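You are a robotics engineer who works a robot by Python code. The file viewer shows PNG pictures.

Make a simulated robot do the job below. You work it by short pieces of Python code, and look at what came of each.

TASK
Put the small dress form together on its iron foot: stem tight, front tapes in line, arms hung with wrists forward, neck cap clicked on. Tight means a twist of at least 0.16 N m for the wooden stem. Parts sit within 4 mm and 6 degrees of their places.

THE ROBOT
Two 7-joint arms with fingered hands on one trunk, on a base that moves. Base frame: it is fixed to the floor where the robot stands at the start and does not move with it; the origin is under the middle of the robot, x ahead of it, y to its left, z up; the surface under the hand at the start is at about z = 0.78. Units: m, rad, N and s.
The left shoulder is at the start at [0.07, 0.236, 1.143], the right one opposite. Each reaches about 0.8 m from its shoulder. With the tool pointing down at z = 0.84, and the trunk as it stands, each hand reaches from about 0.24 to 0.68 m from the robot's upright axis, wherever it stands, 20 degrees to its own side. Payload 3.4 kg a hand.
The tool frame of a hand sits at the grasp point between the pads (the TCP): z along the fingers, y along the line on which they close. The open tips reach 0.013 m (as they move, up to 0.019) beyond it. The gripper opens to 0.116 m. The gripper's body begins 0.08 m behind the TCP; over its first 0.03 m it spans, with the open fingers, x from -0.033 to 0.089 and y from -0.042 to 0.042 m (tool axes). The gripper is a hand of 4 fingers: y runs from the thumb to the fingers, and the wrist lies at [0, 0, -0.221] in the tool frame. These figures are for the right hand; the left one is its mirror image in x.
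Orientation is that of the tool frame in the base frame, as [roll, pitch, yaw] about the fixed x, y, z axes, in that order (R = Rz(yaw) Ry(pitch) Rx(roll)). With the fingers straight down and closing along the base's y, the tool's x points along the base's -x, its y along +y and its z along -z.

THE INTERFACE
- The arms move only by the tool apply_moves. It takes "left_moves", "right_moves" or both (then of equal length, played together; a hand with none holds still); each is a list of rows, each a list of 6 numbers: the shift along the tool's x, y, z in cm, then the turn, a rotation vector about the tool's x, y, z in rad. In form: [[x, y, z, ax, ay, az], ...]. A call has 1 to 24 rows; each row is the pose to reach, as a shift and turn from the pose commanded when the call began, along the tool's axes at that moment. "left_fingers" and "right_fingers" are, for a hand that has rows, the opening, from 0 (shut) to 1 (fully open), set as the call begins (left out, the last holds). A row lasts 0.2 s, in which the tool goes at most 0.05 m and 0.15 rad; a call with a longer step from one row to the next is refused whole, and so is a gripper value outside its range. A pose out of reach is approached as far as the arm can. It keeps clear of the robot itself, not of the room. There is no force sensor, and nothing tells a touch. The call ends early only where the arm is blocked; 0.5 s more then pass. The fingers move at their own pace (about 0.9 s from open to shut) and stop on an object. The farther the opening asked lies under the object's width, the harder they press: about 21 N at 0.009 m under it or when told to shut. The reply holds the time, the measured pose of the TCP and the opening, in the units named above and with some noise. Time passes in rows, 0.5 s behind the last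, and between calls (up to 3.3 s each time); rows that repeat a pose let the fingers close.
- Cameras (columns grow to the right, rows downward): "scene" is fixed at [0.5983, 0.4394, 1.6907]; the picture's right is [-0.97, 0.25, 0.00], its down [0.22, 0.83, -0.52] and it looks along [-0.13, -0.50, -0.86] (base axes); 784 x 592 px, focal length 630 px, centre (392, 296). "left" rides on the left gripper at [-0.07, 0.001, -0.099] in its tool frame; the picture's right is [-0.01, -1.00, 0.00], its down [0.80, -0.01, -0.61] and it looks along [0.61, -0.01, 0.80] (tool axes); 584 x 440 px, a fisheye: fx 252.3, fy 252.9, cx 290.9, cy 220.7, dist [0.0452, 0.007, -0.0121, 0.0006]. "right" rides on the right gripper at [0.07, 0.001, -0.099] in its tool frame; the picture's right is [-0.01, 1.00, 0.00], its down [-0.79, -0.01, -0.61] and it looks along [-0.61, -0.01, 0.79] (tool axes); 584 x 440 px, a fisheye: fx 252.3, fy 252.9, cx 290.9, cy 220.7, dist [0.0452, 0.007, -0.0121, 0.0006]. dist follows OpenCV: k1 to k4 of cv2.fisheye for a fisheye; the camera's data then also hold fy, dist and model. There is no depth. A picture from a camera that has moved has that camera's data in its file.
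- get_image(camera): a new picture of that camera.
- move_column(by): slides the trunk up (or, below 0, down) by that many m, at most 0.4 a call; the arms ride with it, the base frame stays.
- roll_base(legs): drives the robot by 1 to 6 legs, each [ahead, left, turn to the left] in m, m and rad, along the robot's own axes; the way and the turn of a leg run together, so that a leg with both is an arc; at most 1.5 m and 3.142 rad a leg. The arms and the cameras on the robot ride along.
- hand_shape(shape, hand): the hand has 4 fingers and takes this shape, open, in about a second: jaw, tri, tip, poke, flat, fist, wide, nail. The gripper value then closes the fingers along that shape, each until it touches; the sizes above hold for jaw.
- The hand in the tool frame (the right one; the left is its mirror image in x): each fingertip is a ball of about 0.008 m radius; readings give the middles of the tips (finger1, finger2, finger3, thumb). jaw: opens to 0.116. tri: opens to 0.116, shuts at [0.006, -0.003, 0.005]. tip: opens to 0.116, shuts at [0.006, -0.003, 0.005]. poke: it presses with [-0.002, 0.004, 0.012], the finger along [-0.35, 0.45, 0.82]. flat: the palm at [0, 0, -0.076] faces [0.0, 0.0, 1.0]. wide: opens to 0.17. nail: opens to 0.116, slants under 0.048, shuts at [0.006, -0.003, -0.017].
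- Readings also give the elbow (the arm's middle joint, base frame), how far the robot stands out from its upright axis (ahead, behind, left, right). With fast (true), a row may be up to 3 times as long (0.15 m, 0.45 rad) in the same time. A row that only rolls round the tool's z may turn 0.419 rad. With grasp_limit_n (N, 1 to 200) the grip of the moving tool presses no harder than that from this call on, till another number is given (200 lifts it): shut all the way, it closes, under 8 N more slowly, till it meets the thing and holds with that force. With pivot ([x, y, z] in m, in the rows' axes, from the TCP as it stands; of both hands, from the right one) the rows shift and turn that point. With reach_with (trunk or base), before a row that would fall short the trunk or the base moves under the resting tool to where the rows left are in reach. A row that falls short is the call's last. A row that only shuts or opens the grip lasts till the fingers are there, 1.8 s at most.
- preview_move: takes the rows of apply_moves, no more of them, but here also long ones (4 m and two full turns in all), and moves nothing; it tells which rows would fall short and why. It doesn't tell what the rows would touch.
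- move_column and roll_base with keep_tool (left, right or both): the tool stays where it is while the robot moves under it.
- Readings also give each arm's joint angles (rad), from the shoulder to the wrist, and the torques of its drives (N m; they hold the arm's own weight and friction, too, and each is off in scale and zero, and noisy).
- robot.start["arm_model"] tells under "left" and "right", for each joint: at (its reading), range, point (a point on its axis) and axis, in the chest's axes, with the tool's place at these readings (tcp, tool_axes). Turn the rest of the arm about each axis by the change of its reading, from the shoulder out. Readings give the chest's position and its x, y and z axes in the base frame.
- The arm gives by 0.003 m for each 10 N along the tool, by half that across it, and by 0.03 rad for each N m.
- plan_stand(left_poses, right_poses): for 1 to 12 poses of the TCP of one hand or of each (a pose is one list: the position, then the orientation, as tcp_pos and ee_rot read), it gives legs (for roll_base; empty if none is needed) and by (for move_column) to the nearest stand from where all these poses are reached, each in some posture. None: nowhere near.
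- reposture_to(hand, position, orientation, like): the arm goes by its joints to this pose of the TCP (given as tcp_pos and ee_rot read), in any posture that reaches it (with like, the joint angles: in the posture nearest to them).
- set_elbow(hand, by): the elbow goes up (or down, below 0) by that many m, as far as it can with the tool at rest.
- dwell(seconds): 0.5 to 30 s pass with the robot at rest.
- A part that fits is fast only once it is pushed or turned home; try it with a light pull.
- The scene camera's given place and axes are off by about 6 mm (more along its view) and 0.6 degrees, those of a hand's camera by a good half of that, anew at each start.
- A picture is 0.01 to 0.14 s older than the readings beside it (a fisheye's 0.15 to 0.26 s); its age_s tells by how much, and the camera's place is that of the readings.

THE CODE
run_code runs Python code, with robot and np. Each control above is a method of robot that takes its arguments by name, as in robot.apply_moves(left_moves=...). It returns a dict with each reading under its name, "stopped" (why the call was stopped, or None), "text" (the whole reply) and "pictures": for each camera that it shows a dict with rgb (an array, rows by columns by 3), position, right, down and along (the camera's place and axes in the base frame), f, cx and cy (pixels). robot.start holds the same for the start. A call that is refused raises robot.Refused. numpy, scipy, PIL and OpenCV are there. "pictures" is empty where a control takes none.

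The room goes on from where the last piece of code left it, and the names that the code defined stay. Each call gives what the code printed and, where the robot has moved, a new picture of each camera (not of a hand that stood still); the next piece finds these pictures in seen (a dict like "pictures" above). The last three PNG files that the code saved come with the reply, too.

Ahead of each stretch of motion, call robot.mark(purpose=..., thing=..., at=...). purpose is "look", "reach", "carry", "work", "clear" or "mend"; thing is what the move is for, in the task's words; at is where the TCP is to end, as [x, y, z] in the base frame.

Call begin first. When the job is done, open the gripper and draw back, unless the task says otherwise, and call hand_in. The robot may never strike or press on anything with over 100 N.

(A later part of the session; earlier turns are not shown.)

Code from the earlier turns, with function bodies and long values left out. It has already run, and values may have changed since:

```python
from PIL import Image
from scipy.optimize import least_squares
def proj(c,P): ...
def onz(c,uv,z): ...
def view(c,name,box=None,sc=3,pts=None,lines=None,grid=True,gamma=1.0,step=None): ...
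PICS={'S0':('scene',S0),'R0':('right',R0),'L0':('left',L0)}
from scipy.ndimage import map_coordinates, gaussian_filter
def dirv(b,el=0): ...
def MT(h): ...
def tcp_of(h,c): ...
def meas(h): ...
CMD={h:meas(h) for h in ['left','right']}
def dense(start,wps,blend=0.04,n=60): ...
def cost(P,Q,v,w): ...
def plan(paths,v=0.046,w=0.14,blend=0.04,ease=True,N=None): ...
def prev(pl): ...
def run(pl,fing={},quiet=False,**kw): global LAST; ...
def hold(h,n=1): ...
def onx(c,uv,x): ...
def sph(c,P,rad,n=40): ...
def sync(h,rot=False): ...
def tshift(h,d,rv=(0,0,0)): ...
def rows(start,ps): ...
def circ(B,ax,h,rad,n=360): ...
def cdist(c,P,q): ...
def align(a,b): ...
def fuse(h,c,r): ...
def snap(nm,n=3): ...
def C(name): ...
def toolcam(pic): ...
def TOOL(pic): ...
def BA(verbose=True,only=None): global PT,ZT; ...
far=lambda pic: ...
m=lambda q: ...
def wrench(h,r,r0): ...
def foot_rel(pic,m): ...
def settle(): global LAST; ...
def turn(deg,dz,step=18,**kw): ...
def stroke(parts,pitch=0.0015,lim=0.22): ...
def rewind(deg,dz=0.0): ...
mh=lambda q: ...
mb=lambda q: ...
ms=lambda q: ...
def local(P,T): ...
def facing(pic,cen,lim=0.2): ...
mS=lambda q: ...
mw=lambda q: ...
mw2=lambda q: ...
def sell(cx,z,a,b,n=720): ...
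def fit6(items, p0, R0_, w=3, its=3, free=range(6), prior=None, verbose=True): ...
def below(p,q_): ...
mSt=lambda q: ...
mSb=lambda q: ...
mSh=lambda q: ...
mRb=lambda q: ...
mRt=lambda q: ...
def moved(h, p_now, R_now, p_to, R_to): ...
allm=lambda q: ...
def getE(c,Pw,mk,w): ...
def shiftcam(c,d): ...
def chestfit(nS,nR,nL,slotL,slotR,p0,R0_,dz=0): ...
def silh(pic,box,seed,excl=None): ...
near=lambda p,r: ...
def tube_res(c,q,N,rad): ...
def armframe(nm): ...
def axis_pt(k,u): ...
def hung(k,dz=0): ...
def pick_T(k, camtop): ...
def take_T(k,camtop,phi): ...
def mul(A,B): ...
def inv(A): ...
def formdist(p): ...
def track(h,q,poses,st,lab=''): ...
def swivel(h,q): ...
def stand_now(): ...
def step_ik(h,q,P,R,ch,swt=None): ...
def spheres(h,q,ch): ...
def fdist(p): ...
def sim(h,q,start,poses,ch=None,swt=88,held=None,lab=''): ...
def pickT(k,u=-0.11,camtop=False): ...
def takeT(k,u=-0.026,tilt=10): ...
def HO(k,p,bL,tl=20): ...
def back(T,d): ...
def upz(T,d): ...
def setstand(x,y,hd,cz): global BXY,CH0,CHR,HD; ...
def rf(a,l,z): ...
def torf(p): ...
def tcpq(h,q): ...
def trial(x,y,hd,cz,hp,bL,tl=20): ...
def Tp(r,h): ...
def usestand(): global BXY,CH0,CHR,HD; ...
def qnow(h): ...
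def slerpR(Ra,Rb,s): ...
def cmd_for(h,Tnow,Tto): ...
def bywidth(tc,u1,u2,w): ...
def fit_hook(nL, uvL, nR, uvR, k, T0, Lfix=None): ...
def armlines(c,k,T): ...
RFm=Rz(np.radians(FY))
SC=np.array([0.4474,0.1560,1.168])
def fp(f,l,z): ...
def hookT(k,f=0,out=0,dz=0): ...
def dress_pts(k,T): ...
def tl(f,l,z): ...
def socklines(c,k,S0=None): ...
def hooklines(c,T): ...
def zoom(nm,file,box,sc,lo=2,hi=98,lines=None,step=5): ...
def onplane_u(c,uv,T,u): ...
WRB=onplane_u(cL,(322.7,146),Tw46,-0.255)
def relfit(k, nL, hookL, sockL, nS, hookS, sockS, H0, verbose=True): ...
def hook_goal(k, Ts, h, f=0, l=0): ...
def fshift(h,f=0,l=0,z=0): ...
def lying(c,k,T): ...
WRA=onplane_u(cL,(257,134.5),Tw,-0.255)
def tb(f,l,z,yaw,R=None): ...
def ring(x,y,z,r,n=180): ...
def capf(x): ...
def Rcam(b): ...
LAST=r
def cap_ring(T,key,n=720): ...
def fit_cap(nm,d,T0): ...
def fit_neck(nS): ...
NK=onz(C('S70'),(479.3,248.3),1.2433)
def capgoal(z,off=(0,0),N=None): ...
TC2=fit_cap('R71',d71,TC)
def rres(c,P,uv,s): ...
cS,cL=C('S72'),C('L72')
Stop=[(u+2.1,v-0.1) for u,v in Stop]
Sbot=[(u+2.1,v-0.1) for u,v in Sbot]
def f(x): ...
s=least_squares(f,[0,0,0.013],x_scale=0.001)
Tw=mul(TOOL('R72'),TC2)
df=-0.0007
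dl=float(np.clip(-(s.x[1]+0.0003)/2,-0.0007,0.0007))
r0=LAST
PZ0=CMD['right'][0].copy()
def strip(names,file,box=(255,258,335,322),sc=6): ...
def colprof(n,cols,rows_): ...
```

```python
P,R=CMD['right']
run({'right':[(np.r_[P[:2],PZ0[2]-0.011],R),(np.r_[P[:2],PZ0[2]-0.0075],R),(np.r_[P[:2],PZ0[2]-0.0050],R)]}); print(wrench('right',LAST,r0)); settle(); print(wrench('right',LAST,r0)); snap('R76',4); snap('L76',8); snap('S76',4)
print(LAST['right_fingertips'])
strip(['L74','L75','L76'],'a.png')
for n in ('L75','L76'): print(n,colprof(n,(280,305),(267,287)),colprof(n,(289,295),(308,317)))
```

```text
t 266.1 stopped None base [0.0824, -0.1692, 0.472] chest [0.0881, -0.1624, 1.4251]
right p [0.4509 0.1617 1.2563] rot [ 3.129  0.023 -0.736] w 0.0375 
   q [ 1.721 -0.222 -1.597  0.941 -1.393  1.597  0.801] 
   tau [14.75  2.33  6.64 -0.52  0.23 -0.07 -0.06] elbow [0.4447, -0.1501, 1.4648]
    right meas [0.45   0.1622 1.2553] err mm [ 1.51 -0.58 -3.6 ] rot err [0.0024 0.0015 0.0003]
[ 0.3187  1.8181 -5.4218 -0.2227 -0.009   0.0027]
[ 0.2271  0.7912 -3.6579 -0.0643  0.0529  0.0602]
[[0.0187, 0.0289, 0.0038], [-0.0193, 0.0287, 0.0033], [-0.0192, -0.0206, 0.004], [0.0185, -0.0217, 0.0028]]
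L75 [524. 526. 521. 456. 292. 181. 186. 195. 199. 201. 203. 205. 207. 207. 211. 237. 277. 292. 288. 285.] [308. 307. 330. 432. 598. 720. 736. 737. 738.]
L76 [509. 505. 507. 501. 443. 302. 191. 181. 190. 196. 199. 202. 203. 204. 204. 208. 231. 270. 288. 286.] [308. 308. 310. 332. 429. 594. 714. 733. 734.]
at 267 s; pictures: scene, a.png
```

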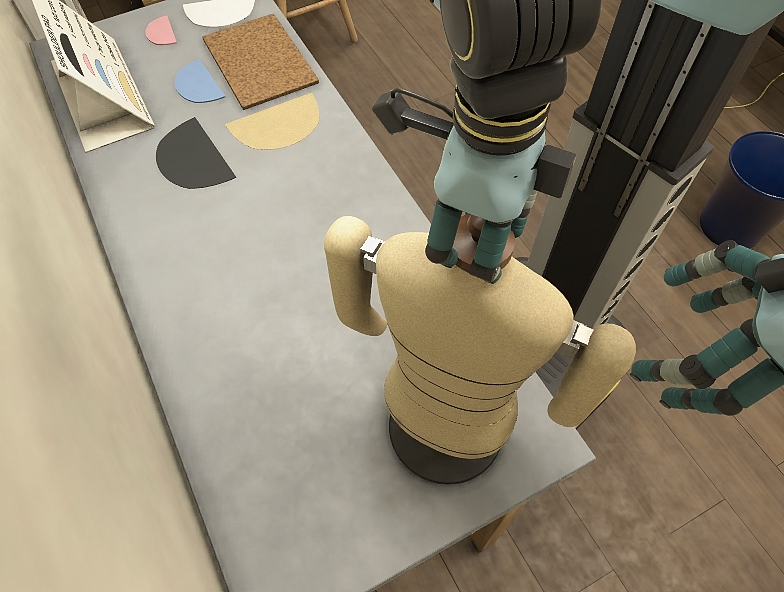

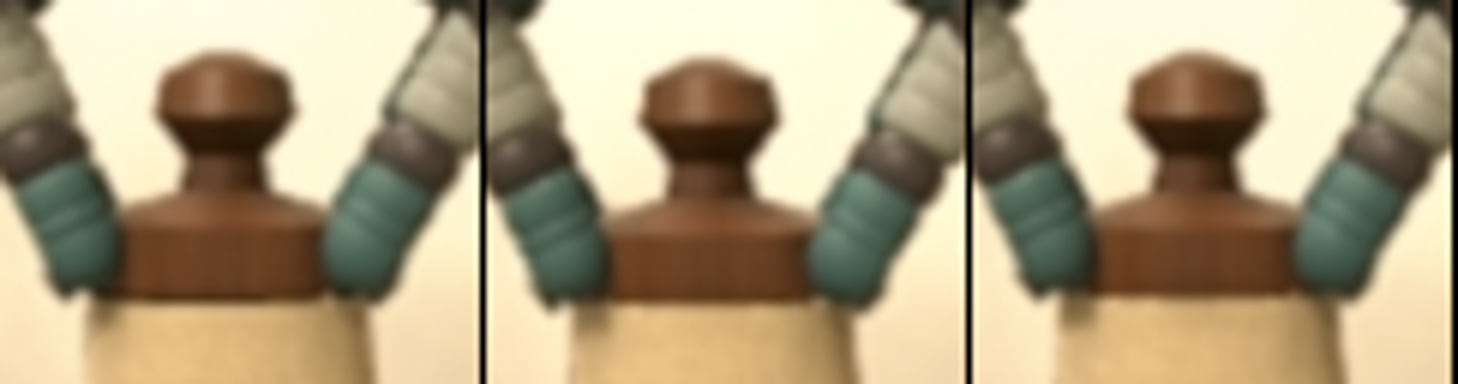

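```python
P,R=CMD['right']
run({'right':[(np.r_[P[:2],PZ0[2]-0.008],R),(np.r_[P[:2],PZ0[2]-0.0098],R)]}); print(wrench('right',LAST,r0))
robot.mark(purpose='clear',thing="neck cap",at=[0.50,0.05,1.33])
run(hold('right',1),{'right':0.66},quiet=True)
P,R=CMD['right']
run(plan({'right':[(P+[0,0,0.065],R)]},v=0.03)); settle(); snap('R77',6); snap('L77',8); snap('S77',8)
strip(['L75','L76','L77'],'a.png')
for n in ('L75','L77'): print(n,colprof(n,(280,305),(267,287)),colprof(n,(289,295),(308,317)))
view(C('S77'),'b.png',box=(300,180,660,500),sc=3.2,grid=False)
```

```text
t 267.8 stopped None base [0.0824, -0.1692, 0.472] chest [0.0866, -0.1632, 1.4251]
right p [0.4495 0.1618 1.2548] rot [ 3.131  0.023 -0.736] w 0.0375 
   q [ 1.717 -0.229 -1.599  0.927 -1.395  1.595  0.794] 
   tau [ 9.78  0.34  4.07 -0.14  0.16 -0.12 -0.09] elbow [0.4466, -0.1464, 1.4617]
    right meas [0.4487 0.1607 1.255 ] err mm [ 0.23 -2.08  0.88] rot err [ 0.0031  0.0006 -0.0004]
[ 1.1647  0.0102  6.2015  0.0515  0.1299 -0.0311]
t 270.1 stopped None base [0.0824, -0.1692, 0.472] chest [0.0874, -0.1626, 1.4247]
right p [0.4499 0.1609 1.3168] rot [ 3.127  0.022 -0.735] w 0.0757 
   q [ 1.826 -0.26  -1.531  0.836 -1.344  1.707  0.757] 
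   tau [12.29  1.83  4.72 -0.84  0.13 -0.16 -0.11] elbow [0.4323, -0.144, 1.4881]
    right meas [0.4491 0.1607 1.3177] err mm [ 0.7  -2.06 -1.44] rot err [ 0.0029  0.0023 -0.0012]
L75 [524. 526. 521. 456. 292. 181. 186. 195. 199. 201. 203. 205. 207. 207. 211. 237. 277. 292. 288. 285.] [308. 307. 330. 432. 598. 720. 736. 737. 738.]
L77 [524. 526. 529. 493. 363. 236. 194. 195. 201. 205. 208. 210. 211. 211. 211. 224. 264. 303. 316. 314.] [326. 362. 397. 446. 568. 700. 727. 729. 729.]
at 271 s; pictures: scene, right, a.png, b.png
```

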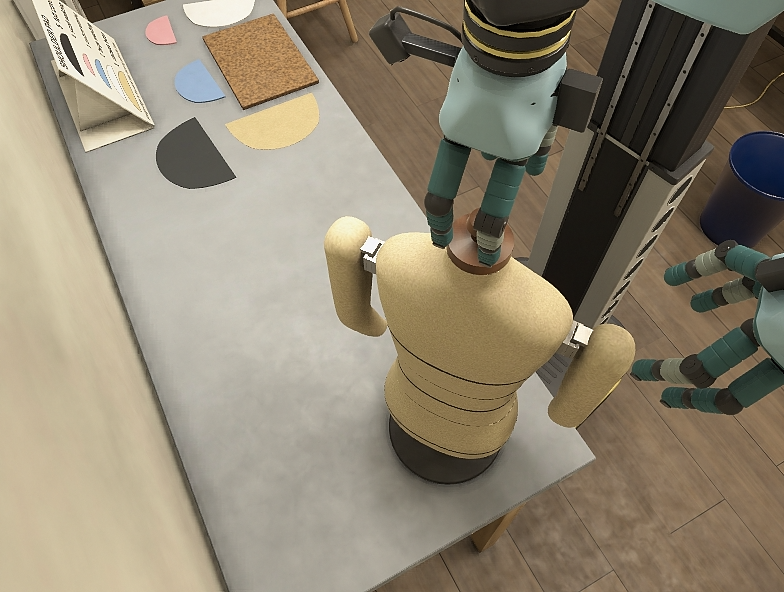

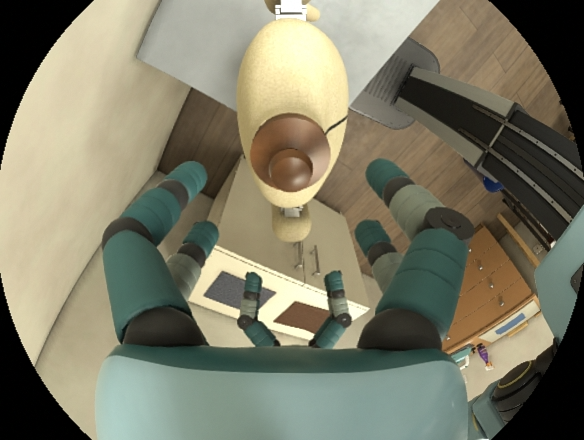

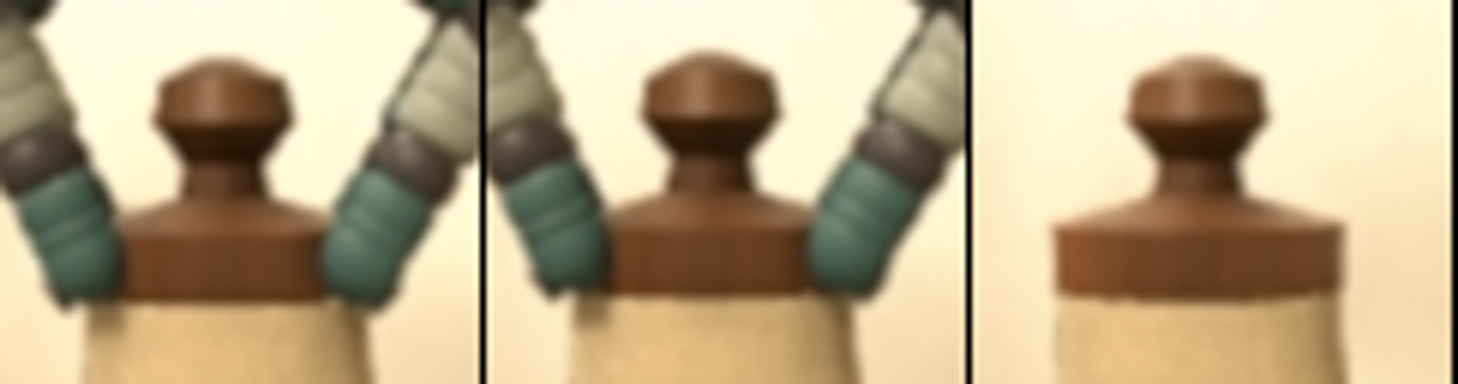

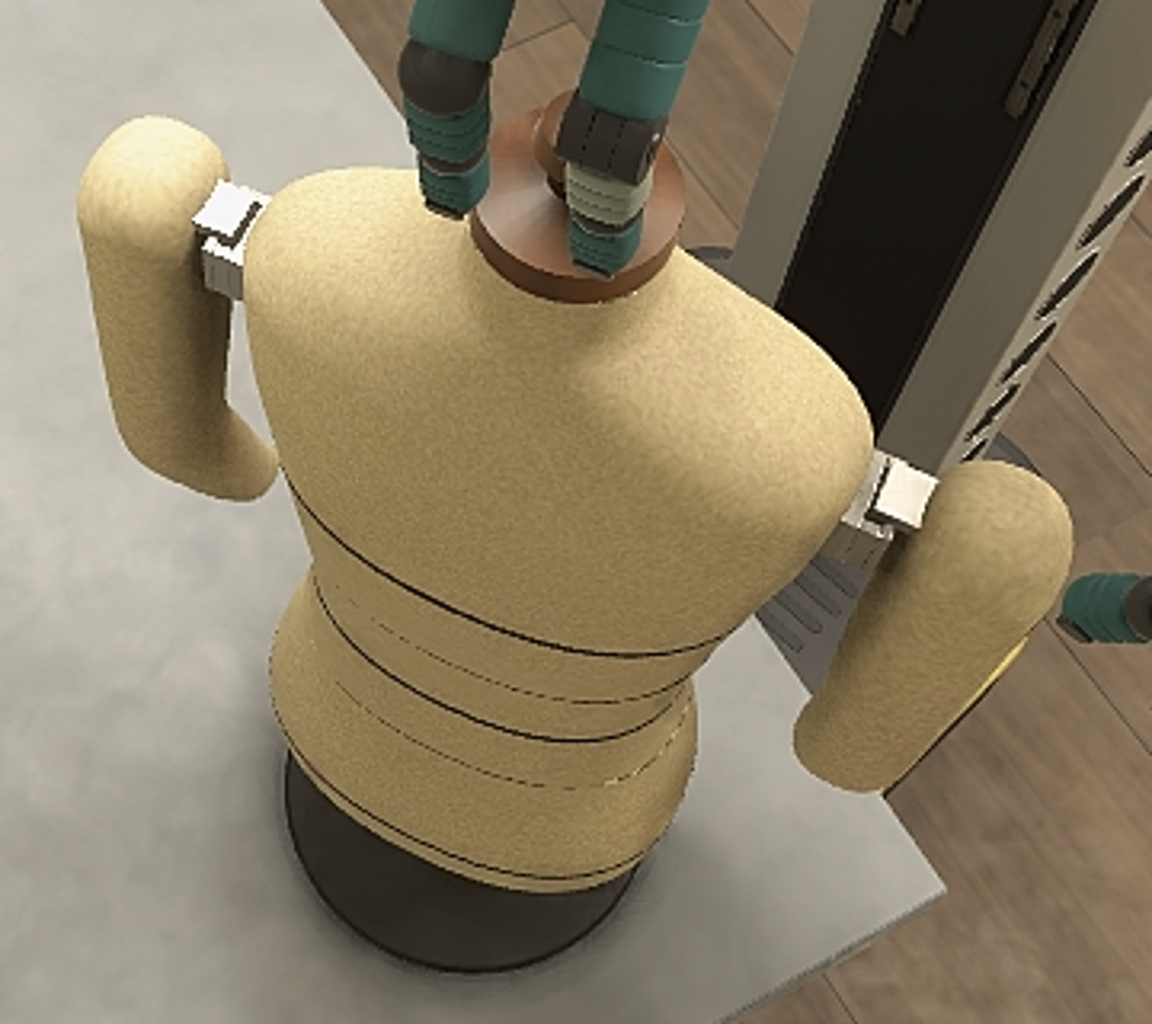

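```python
def shift(n0,n1,box):
    a=np.asarray(C(n0)['rgb'],np.float32).mean(2); b=np.asarray(C(n1)['rgb'],np.float32).mean(2)
    a=gaussian_filter(a,0.8); b=gaussian_filter(b,0.8)
    yy,xx=np.mgrid[box[1]:box[3],box[0]:box[2]].astype(float)
    A=a[box[1]:box[3],box[0]:box[2]]; A=(A-A.mean())/A.std()
    def f(d):
        B=map_coordinates(b,[yy+d[1],xx+d[0]],order=1); return ((B-B.mean())/B.std()-A).ravel()
    return least_squares(f,[0.1,0.1],diff_step=None,x_scale=1).x.round(2)
for nm,box in [('socket A',(361,238,382,274)),('socket B',(562,322,594,356)),('bust tape L',(400,335,440,378)),('bust tape mid',(470,376,520,390)),('waist tape',(440,402,500,416)),('hip tape',(440,445,490,456)),('foot',(390,440,470,486)),('armA wrist',(355,318,384,342)),('armB elbow',(546,400,590,432))]:
    print(nm,[shift('S70',n,box) for n in ('S75' if 'S75' in PICS else 'S74','S76','S77')])
for nm,box in [('ball B',(258,130,330,182)),('hip',(255,5,335,60))]: print('L',nm,shift('L70','L77',box))
a=np.hstack([np.asarray(C(n)['rgb'],float)[330:470,375:545] for n in ('S70','S77')])
Image.fromarray(np.clip(a,0,255).astype(np.uint8)).resize((a.shape[1]*4,a.shape[0]*4),Image.BICUBIC).save('a.png')
a=np.hstack([np.asarray(C(n)['rgb'],float)[0:330,210:380][::-1] for n in ('L70','L77')])
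Image.fromarray(np.clip(a,0,255).astype(np.uint8)).resize((a.shape[1]*3,a.shape[0]*3),Image.BICUBIC).save('b.png')
```

```text
socket A [array([ 0.74, -0.51]), array([ 0.15, -1.56]), array([ 0.02, -1.19])]
socket B [array([ 0.58, -0.52]), array([-0.28, -0.52]), array([-0.76, -0.33])]
bust tape L [array([-0.  , -0.81]), array([-0.14, -1.13]), array([-0.39, -1.  ])]
bust tape mid [array([ 0.65, -0.46]), array([ 0.34, -0.89]), array([ 0.09, -0.69])]
waist tape [array([ 0.47, -0.23]), array([ 0.09, -0.13]), array([ 0.21, -0.08])]
hip tape [array([ 0.28, -0.09]), array([ 0.23, -0.08]), array([ 0.27, -0.08])]
foot [array([ 0.07, -0.06]), array([ 0.15, -0.05]), array([ 0.18, -0.04])]
armA wrist [array([ 0.26, -0.52]), array([-0.27, -1.95]), array([ 0.21, -1.38])]
armB elbow [array([ 0.04, -0.2 ]), array([-0.56, -0.65]), array([-0.39, -0.25])]
L ball B [-0.3  -0.06]
L hip [-0.21  0.38]
at 271 s; pictures: a.png, b.png
```

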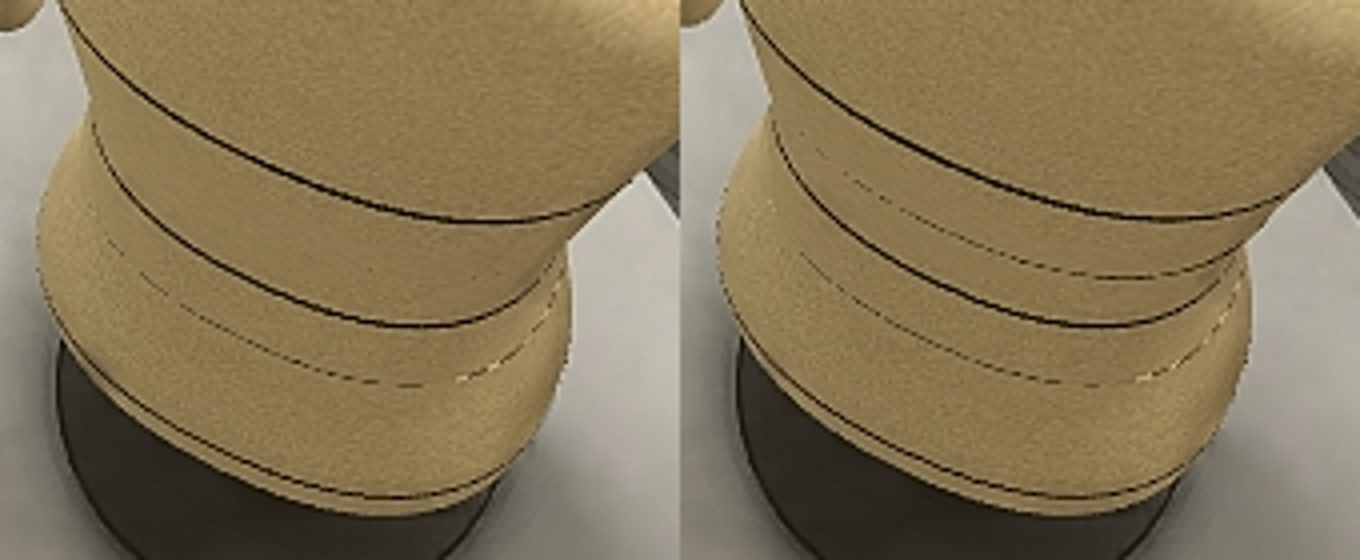

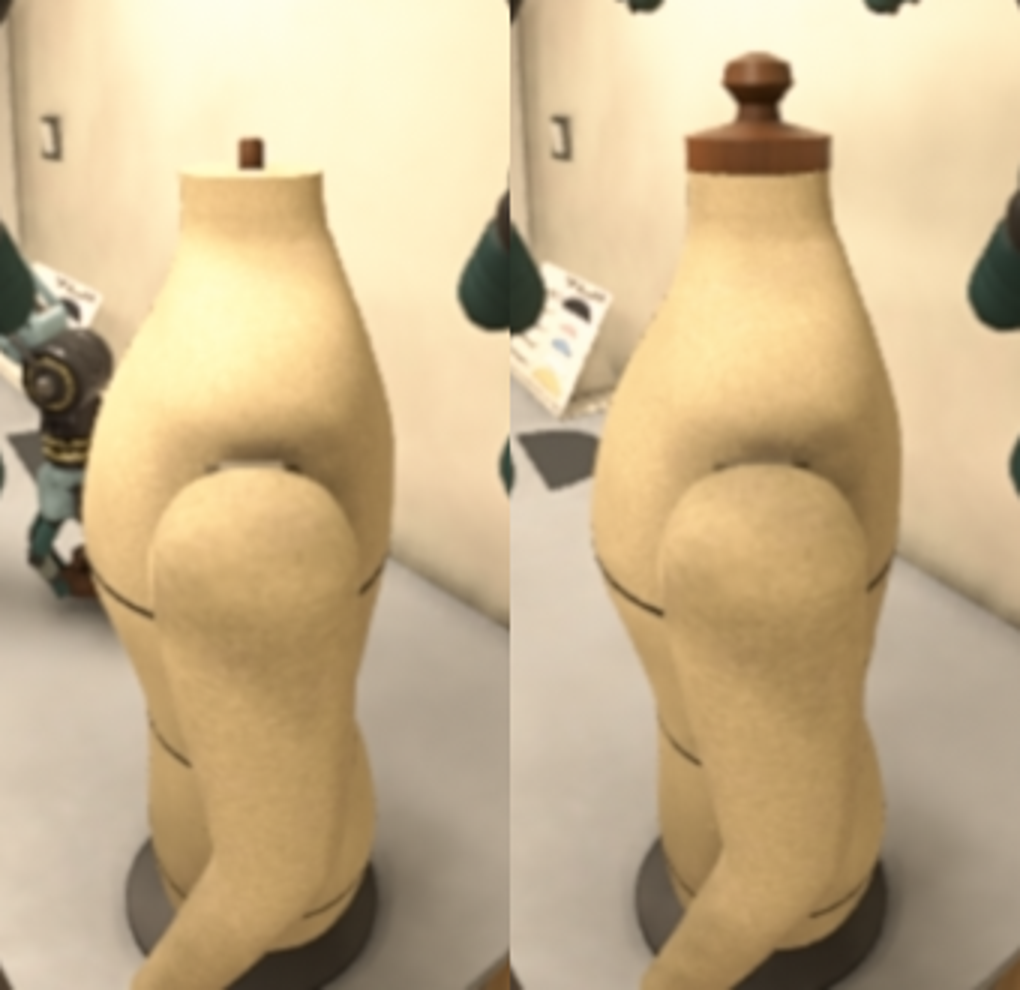

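```python
for k,nm,uv,hk,W in (('B','L52',(318.3,115.6),(292.5,104),WRB),('A','L64',(260.2,110.3),(294.5,105.5),WRA)):
    c=C(nm); h=onz(c,hk,1.1725); w=onz(c,uv,1.1725-0.255); v=RFm.T@(w-h)
    print(k,'hook',(RFm.T@(h-SC)).round(4),'wrist rel hook',v.round(4),'upright',np.round(W,4),'lean front/left deg',np.degrees((v-W)[:2]/0.255).round(1))
cS=C('S77'); Ls=[]
for k in 'AB':
    T=hookT(k); Ls+=[sph(cS,p,r_) for p,r_,_ in dress_pts(k,T)]
view(cS,'a.png',box=(300,190,660,460),sc=3.2,lines=Ls,grid=False)
```

```text
B hook [-0.0008 -0.1046  0.0045] wrist rel hook [ 0.0403 -0.0295 -0.255 ] upright [ 0.0402 -0.0412 -0.255 ] lean front/left deg [0.  2.6]
A hook [0.     0.1031 0.0045] wrist rel hook [ 0.041   0.0296 -0.255 ] upright [ 0.0396  0.0385 -0.255 ] lean front/left deg [ 0.3 -2. ]
at 271 s; pictures: a.png
```

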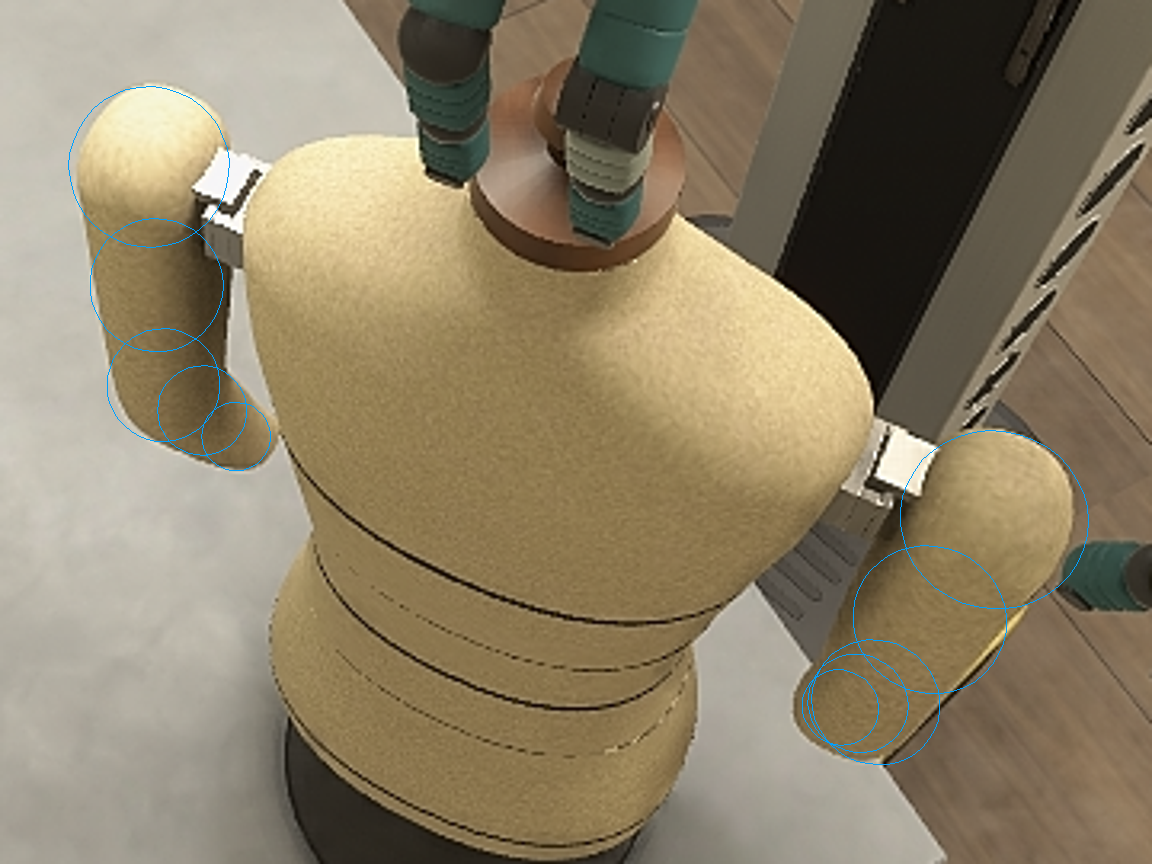

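```python
usestand()
P,R=CMD['right']
wr_=[('via',(np.array([0.43,0.04,1.31]),R)),('rest',(np.array([0.42,-0.14,1.18]),Rcam(285)))]
wl_=[('rest',back(CMD['left'],0.08))]
sim('right',qnow('right'),CMD['right'],wr_,swt=100); sim('left',qnow('left'),CMD['left'],wl_,swt=90)
pl=plan({'right':[p for _,p in wr_],'left':[p for _,p in wl_]},v=0.04); r=prev(pl)
print(min(min(np.linalg.norm(T[0]-p)-r_ for p,r_,_ in dress_pts('A',hookT('A'))) for T in pl['right']))
assert 'every row is in reach' in r['text']
robot.mark(purpose='clear',thing="dress form",at=[0.42,-0.14,1.18])
run(pl); settle(); snap('R78',6); snap('L78',6); snap('S78',6)
view(C('R78'),'a.png',box=(150,140,430,360),sc=4,grid=False)
view(C('S78'),'b.png',box=(0,0,784,592),sc=1.5,grid=False)
for nm,box in [('socket A',(361,238,382,274)),('socket B',(562,322,594,356)),('foot',(390,440,470,486))]: print(nm,shift('S77','S78',box))
first=[n for n in PICS if n.startswith('S')][0]; print(first)
a=np.hstack([np.asarray(C(n)['rgb'],float)[0:240,20:380] for n in (first,'S78')])
Image.fromarray(np.clip(a,0,255).astype(np.uint8)).resize((a.shape[1]*2,a.shape[0]*2),Image.BICUBIC).save('c.png')
```

```text
r via       err 0.000 0.00 marg 0.24 j2 form 0.046 tip wall 0.29  q [ 1.86  0.24 -1.55  1.65 -1.26  1.62  1.05] sw -99
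   r rest      err 0.000 0.00 marg 0.11 j4 form 0.073 tip wall 0.33  q [ 1.78  0.87 -1.86  2.41 -1.58  1.38  1.73] sw -99
   l rest      err 0.000 0.00 marg 0.41 j4 form 0.107 tip wall 0.45  q [ 1.64  1.74 -1.46  2.05 -1.03  1.34  0.67] sw 85
10 rows; every row is in reach
left fingertips at the last pose, as now bent (base frame): [[0.242, 0.276, 1.282], [0.265, 0.255, 1.303], [0.329, 0.325, 1.303], [0.306, 0.347, 1.282]]
right fingertips at the last pose, as now bent (base frame): [[0.38, -0.172, 1.175], [0.37, -0.135, 1.175], [0.46, -0.112, 1.175], [0.47, -0.147, 1.176]]
0.1559561911127809
t 273.7 stopped None base [0.0824, -0.1692, 0.472] chest [0.0865, -0.1654, 1.4215]
right p [ 0.4208 -0.1421  1.1787] rot [ 3.14  -0.001 -1.31 ] w 0.0757 
   q [ 1.716  0.885 -1.792  2.414 -1.59   1.431  1.731] 
   tau [ 7.16 -0.81  5.44  0.32  0.04 -0.28 -0.09] elbow [0.5137, -0.4322, 1.4442]
left p [0.2836 0.3028 1.2967] rot [ 3.141 -0.608 -0.733] w 0.078 
   q [ 2.065  1.751 -1.829  2.051 -1.075  1.417  0.702] 
   tau [ 4.95 -3.9   4.74 -1.05  0.26 -0.32 -0.01] elbow [-0.0981, 0.3144, 1.4036]
    right meas [ 0.4209 -0.1413  1.1788] err mm [ 0.93 -1.28 -1.23] rot err [-0.0006  0.001   0.001 ]
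    left meas [0.2837 0.3049 1.295 ] err mm [ 0.4   1.1  -0.55] rot err [ 0.0017  0.0026 -0.0012]
socket A [-0.02  0.03]
socket B [ 0.   -0.07]
foot [-0.12 -0.04]
S0
at 274 s; pictures: scene, right, left, a.png, b.png, c.png
```

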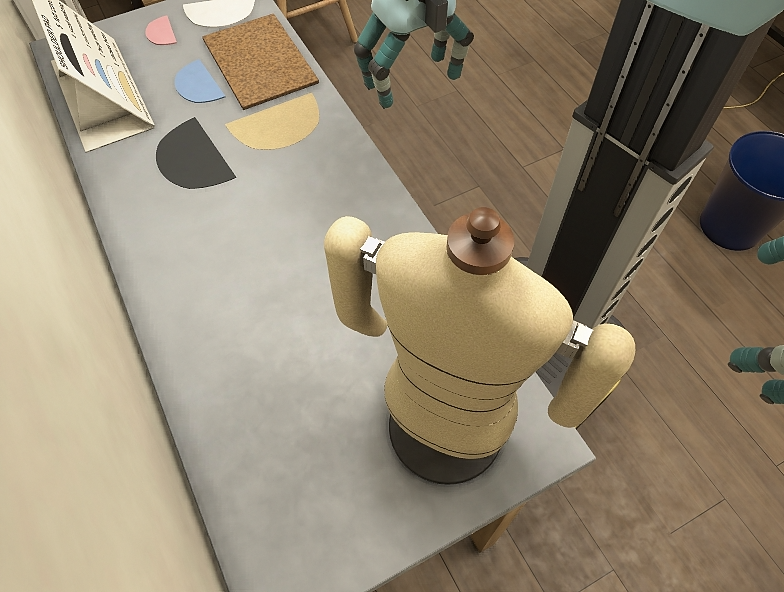

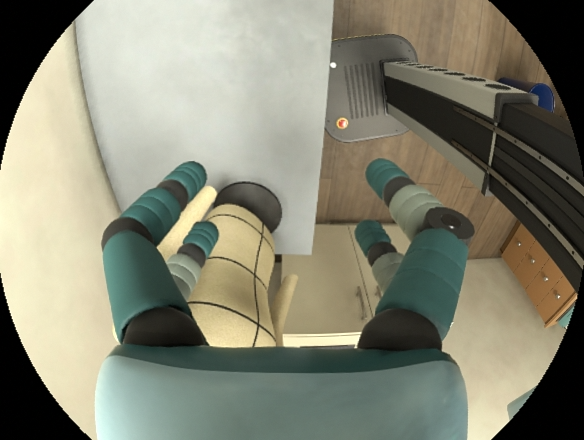

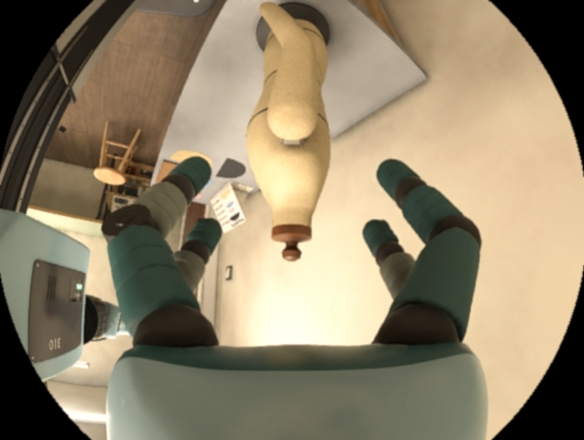

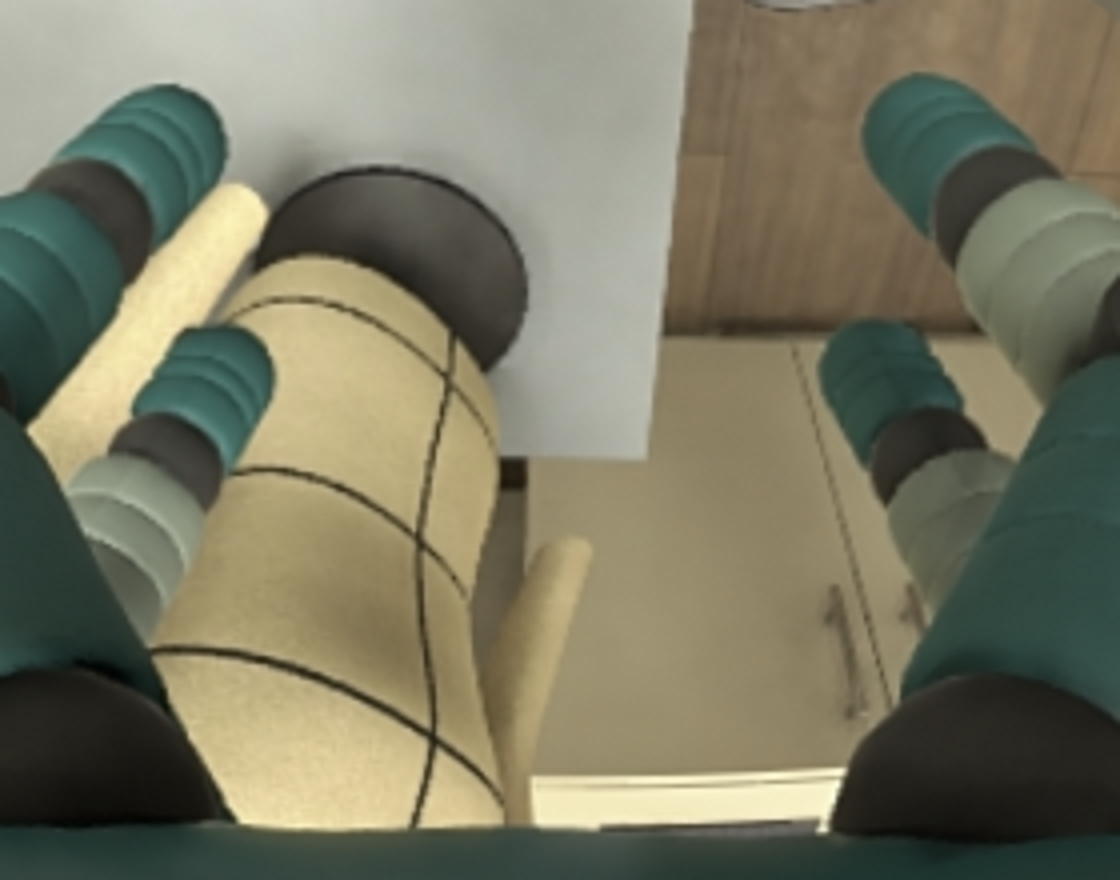

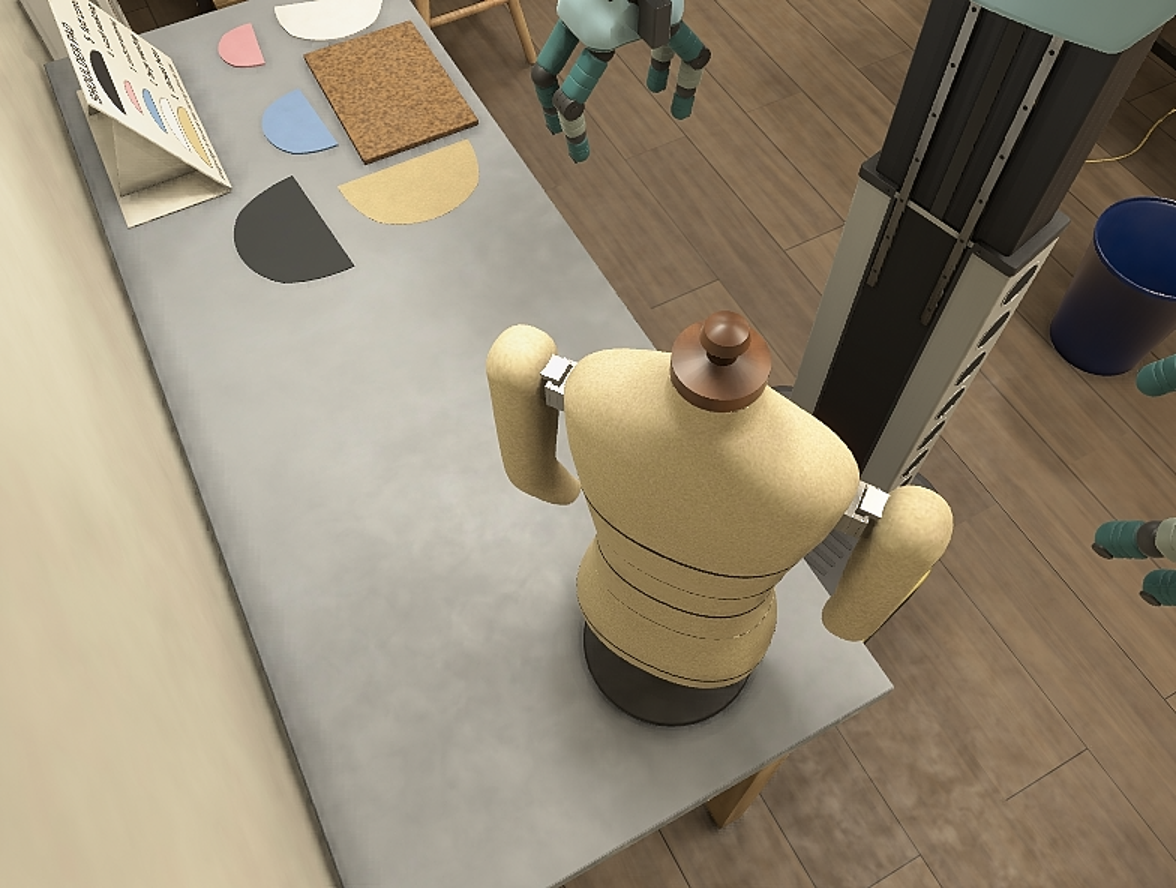

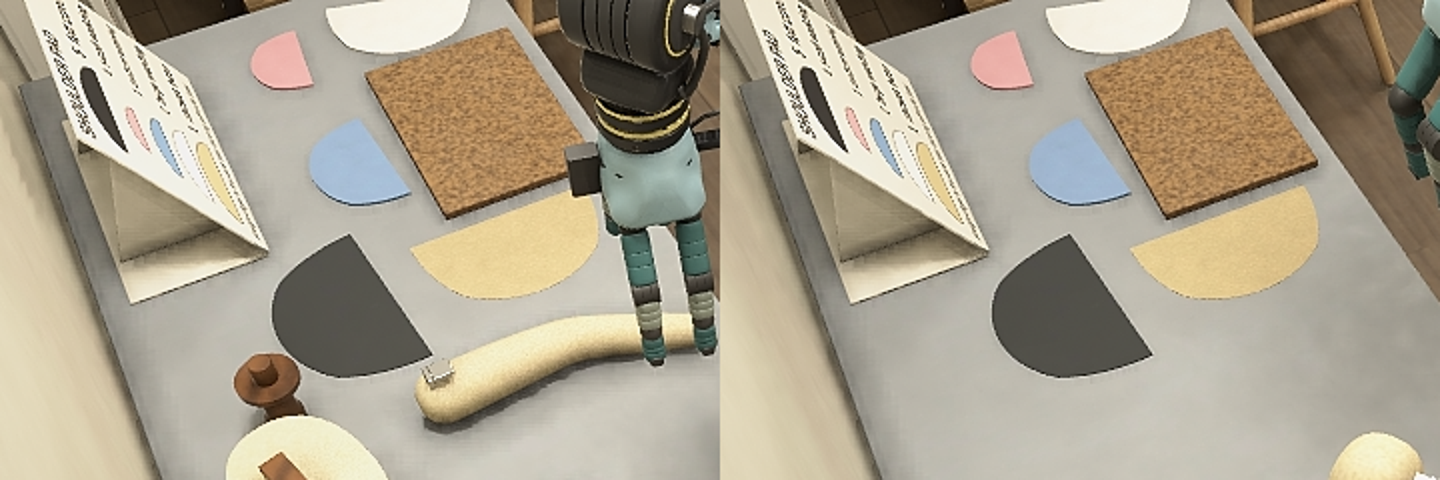

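Request:
hand_in()

```text
Handed in.
```

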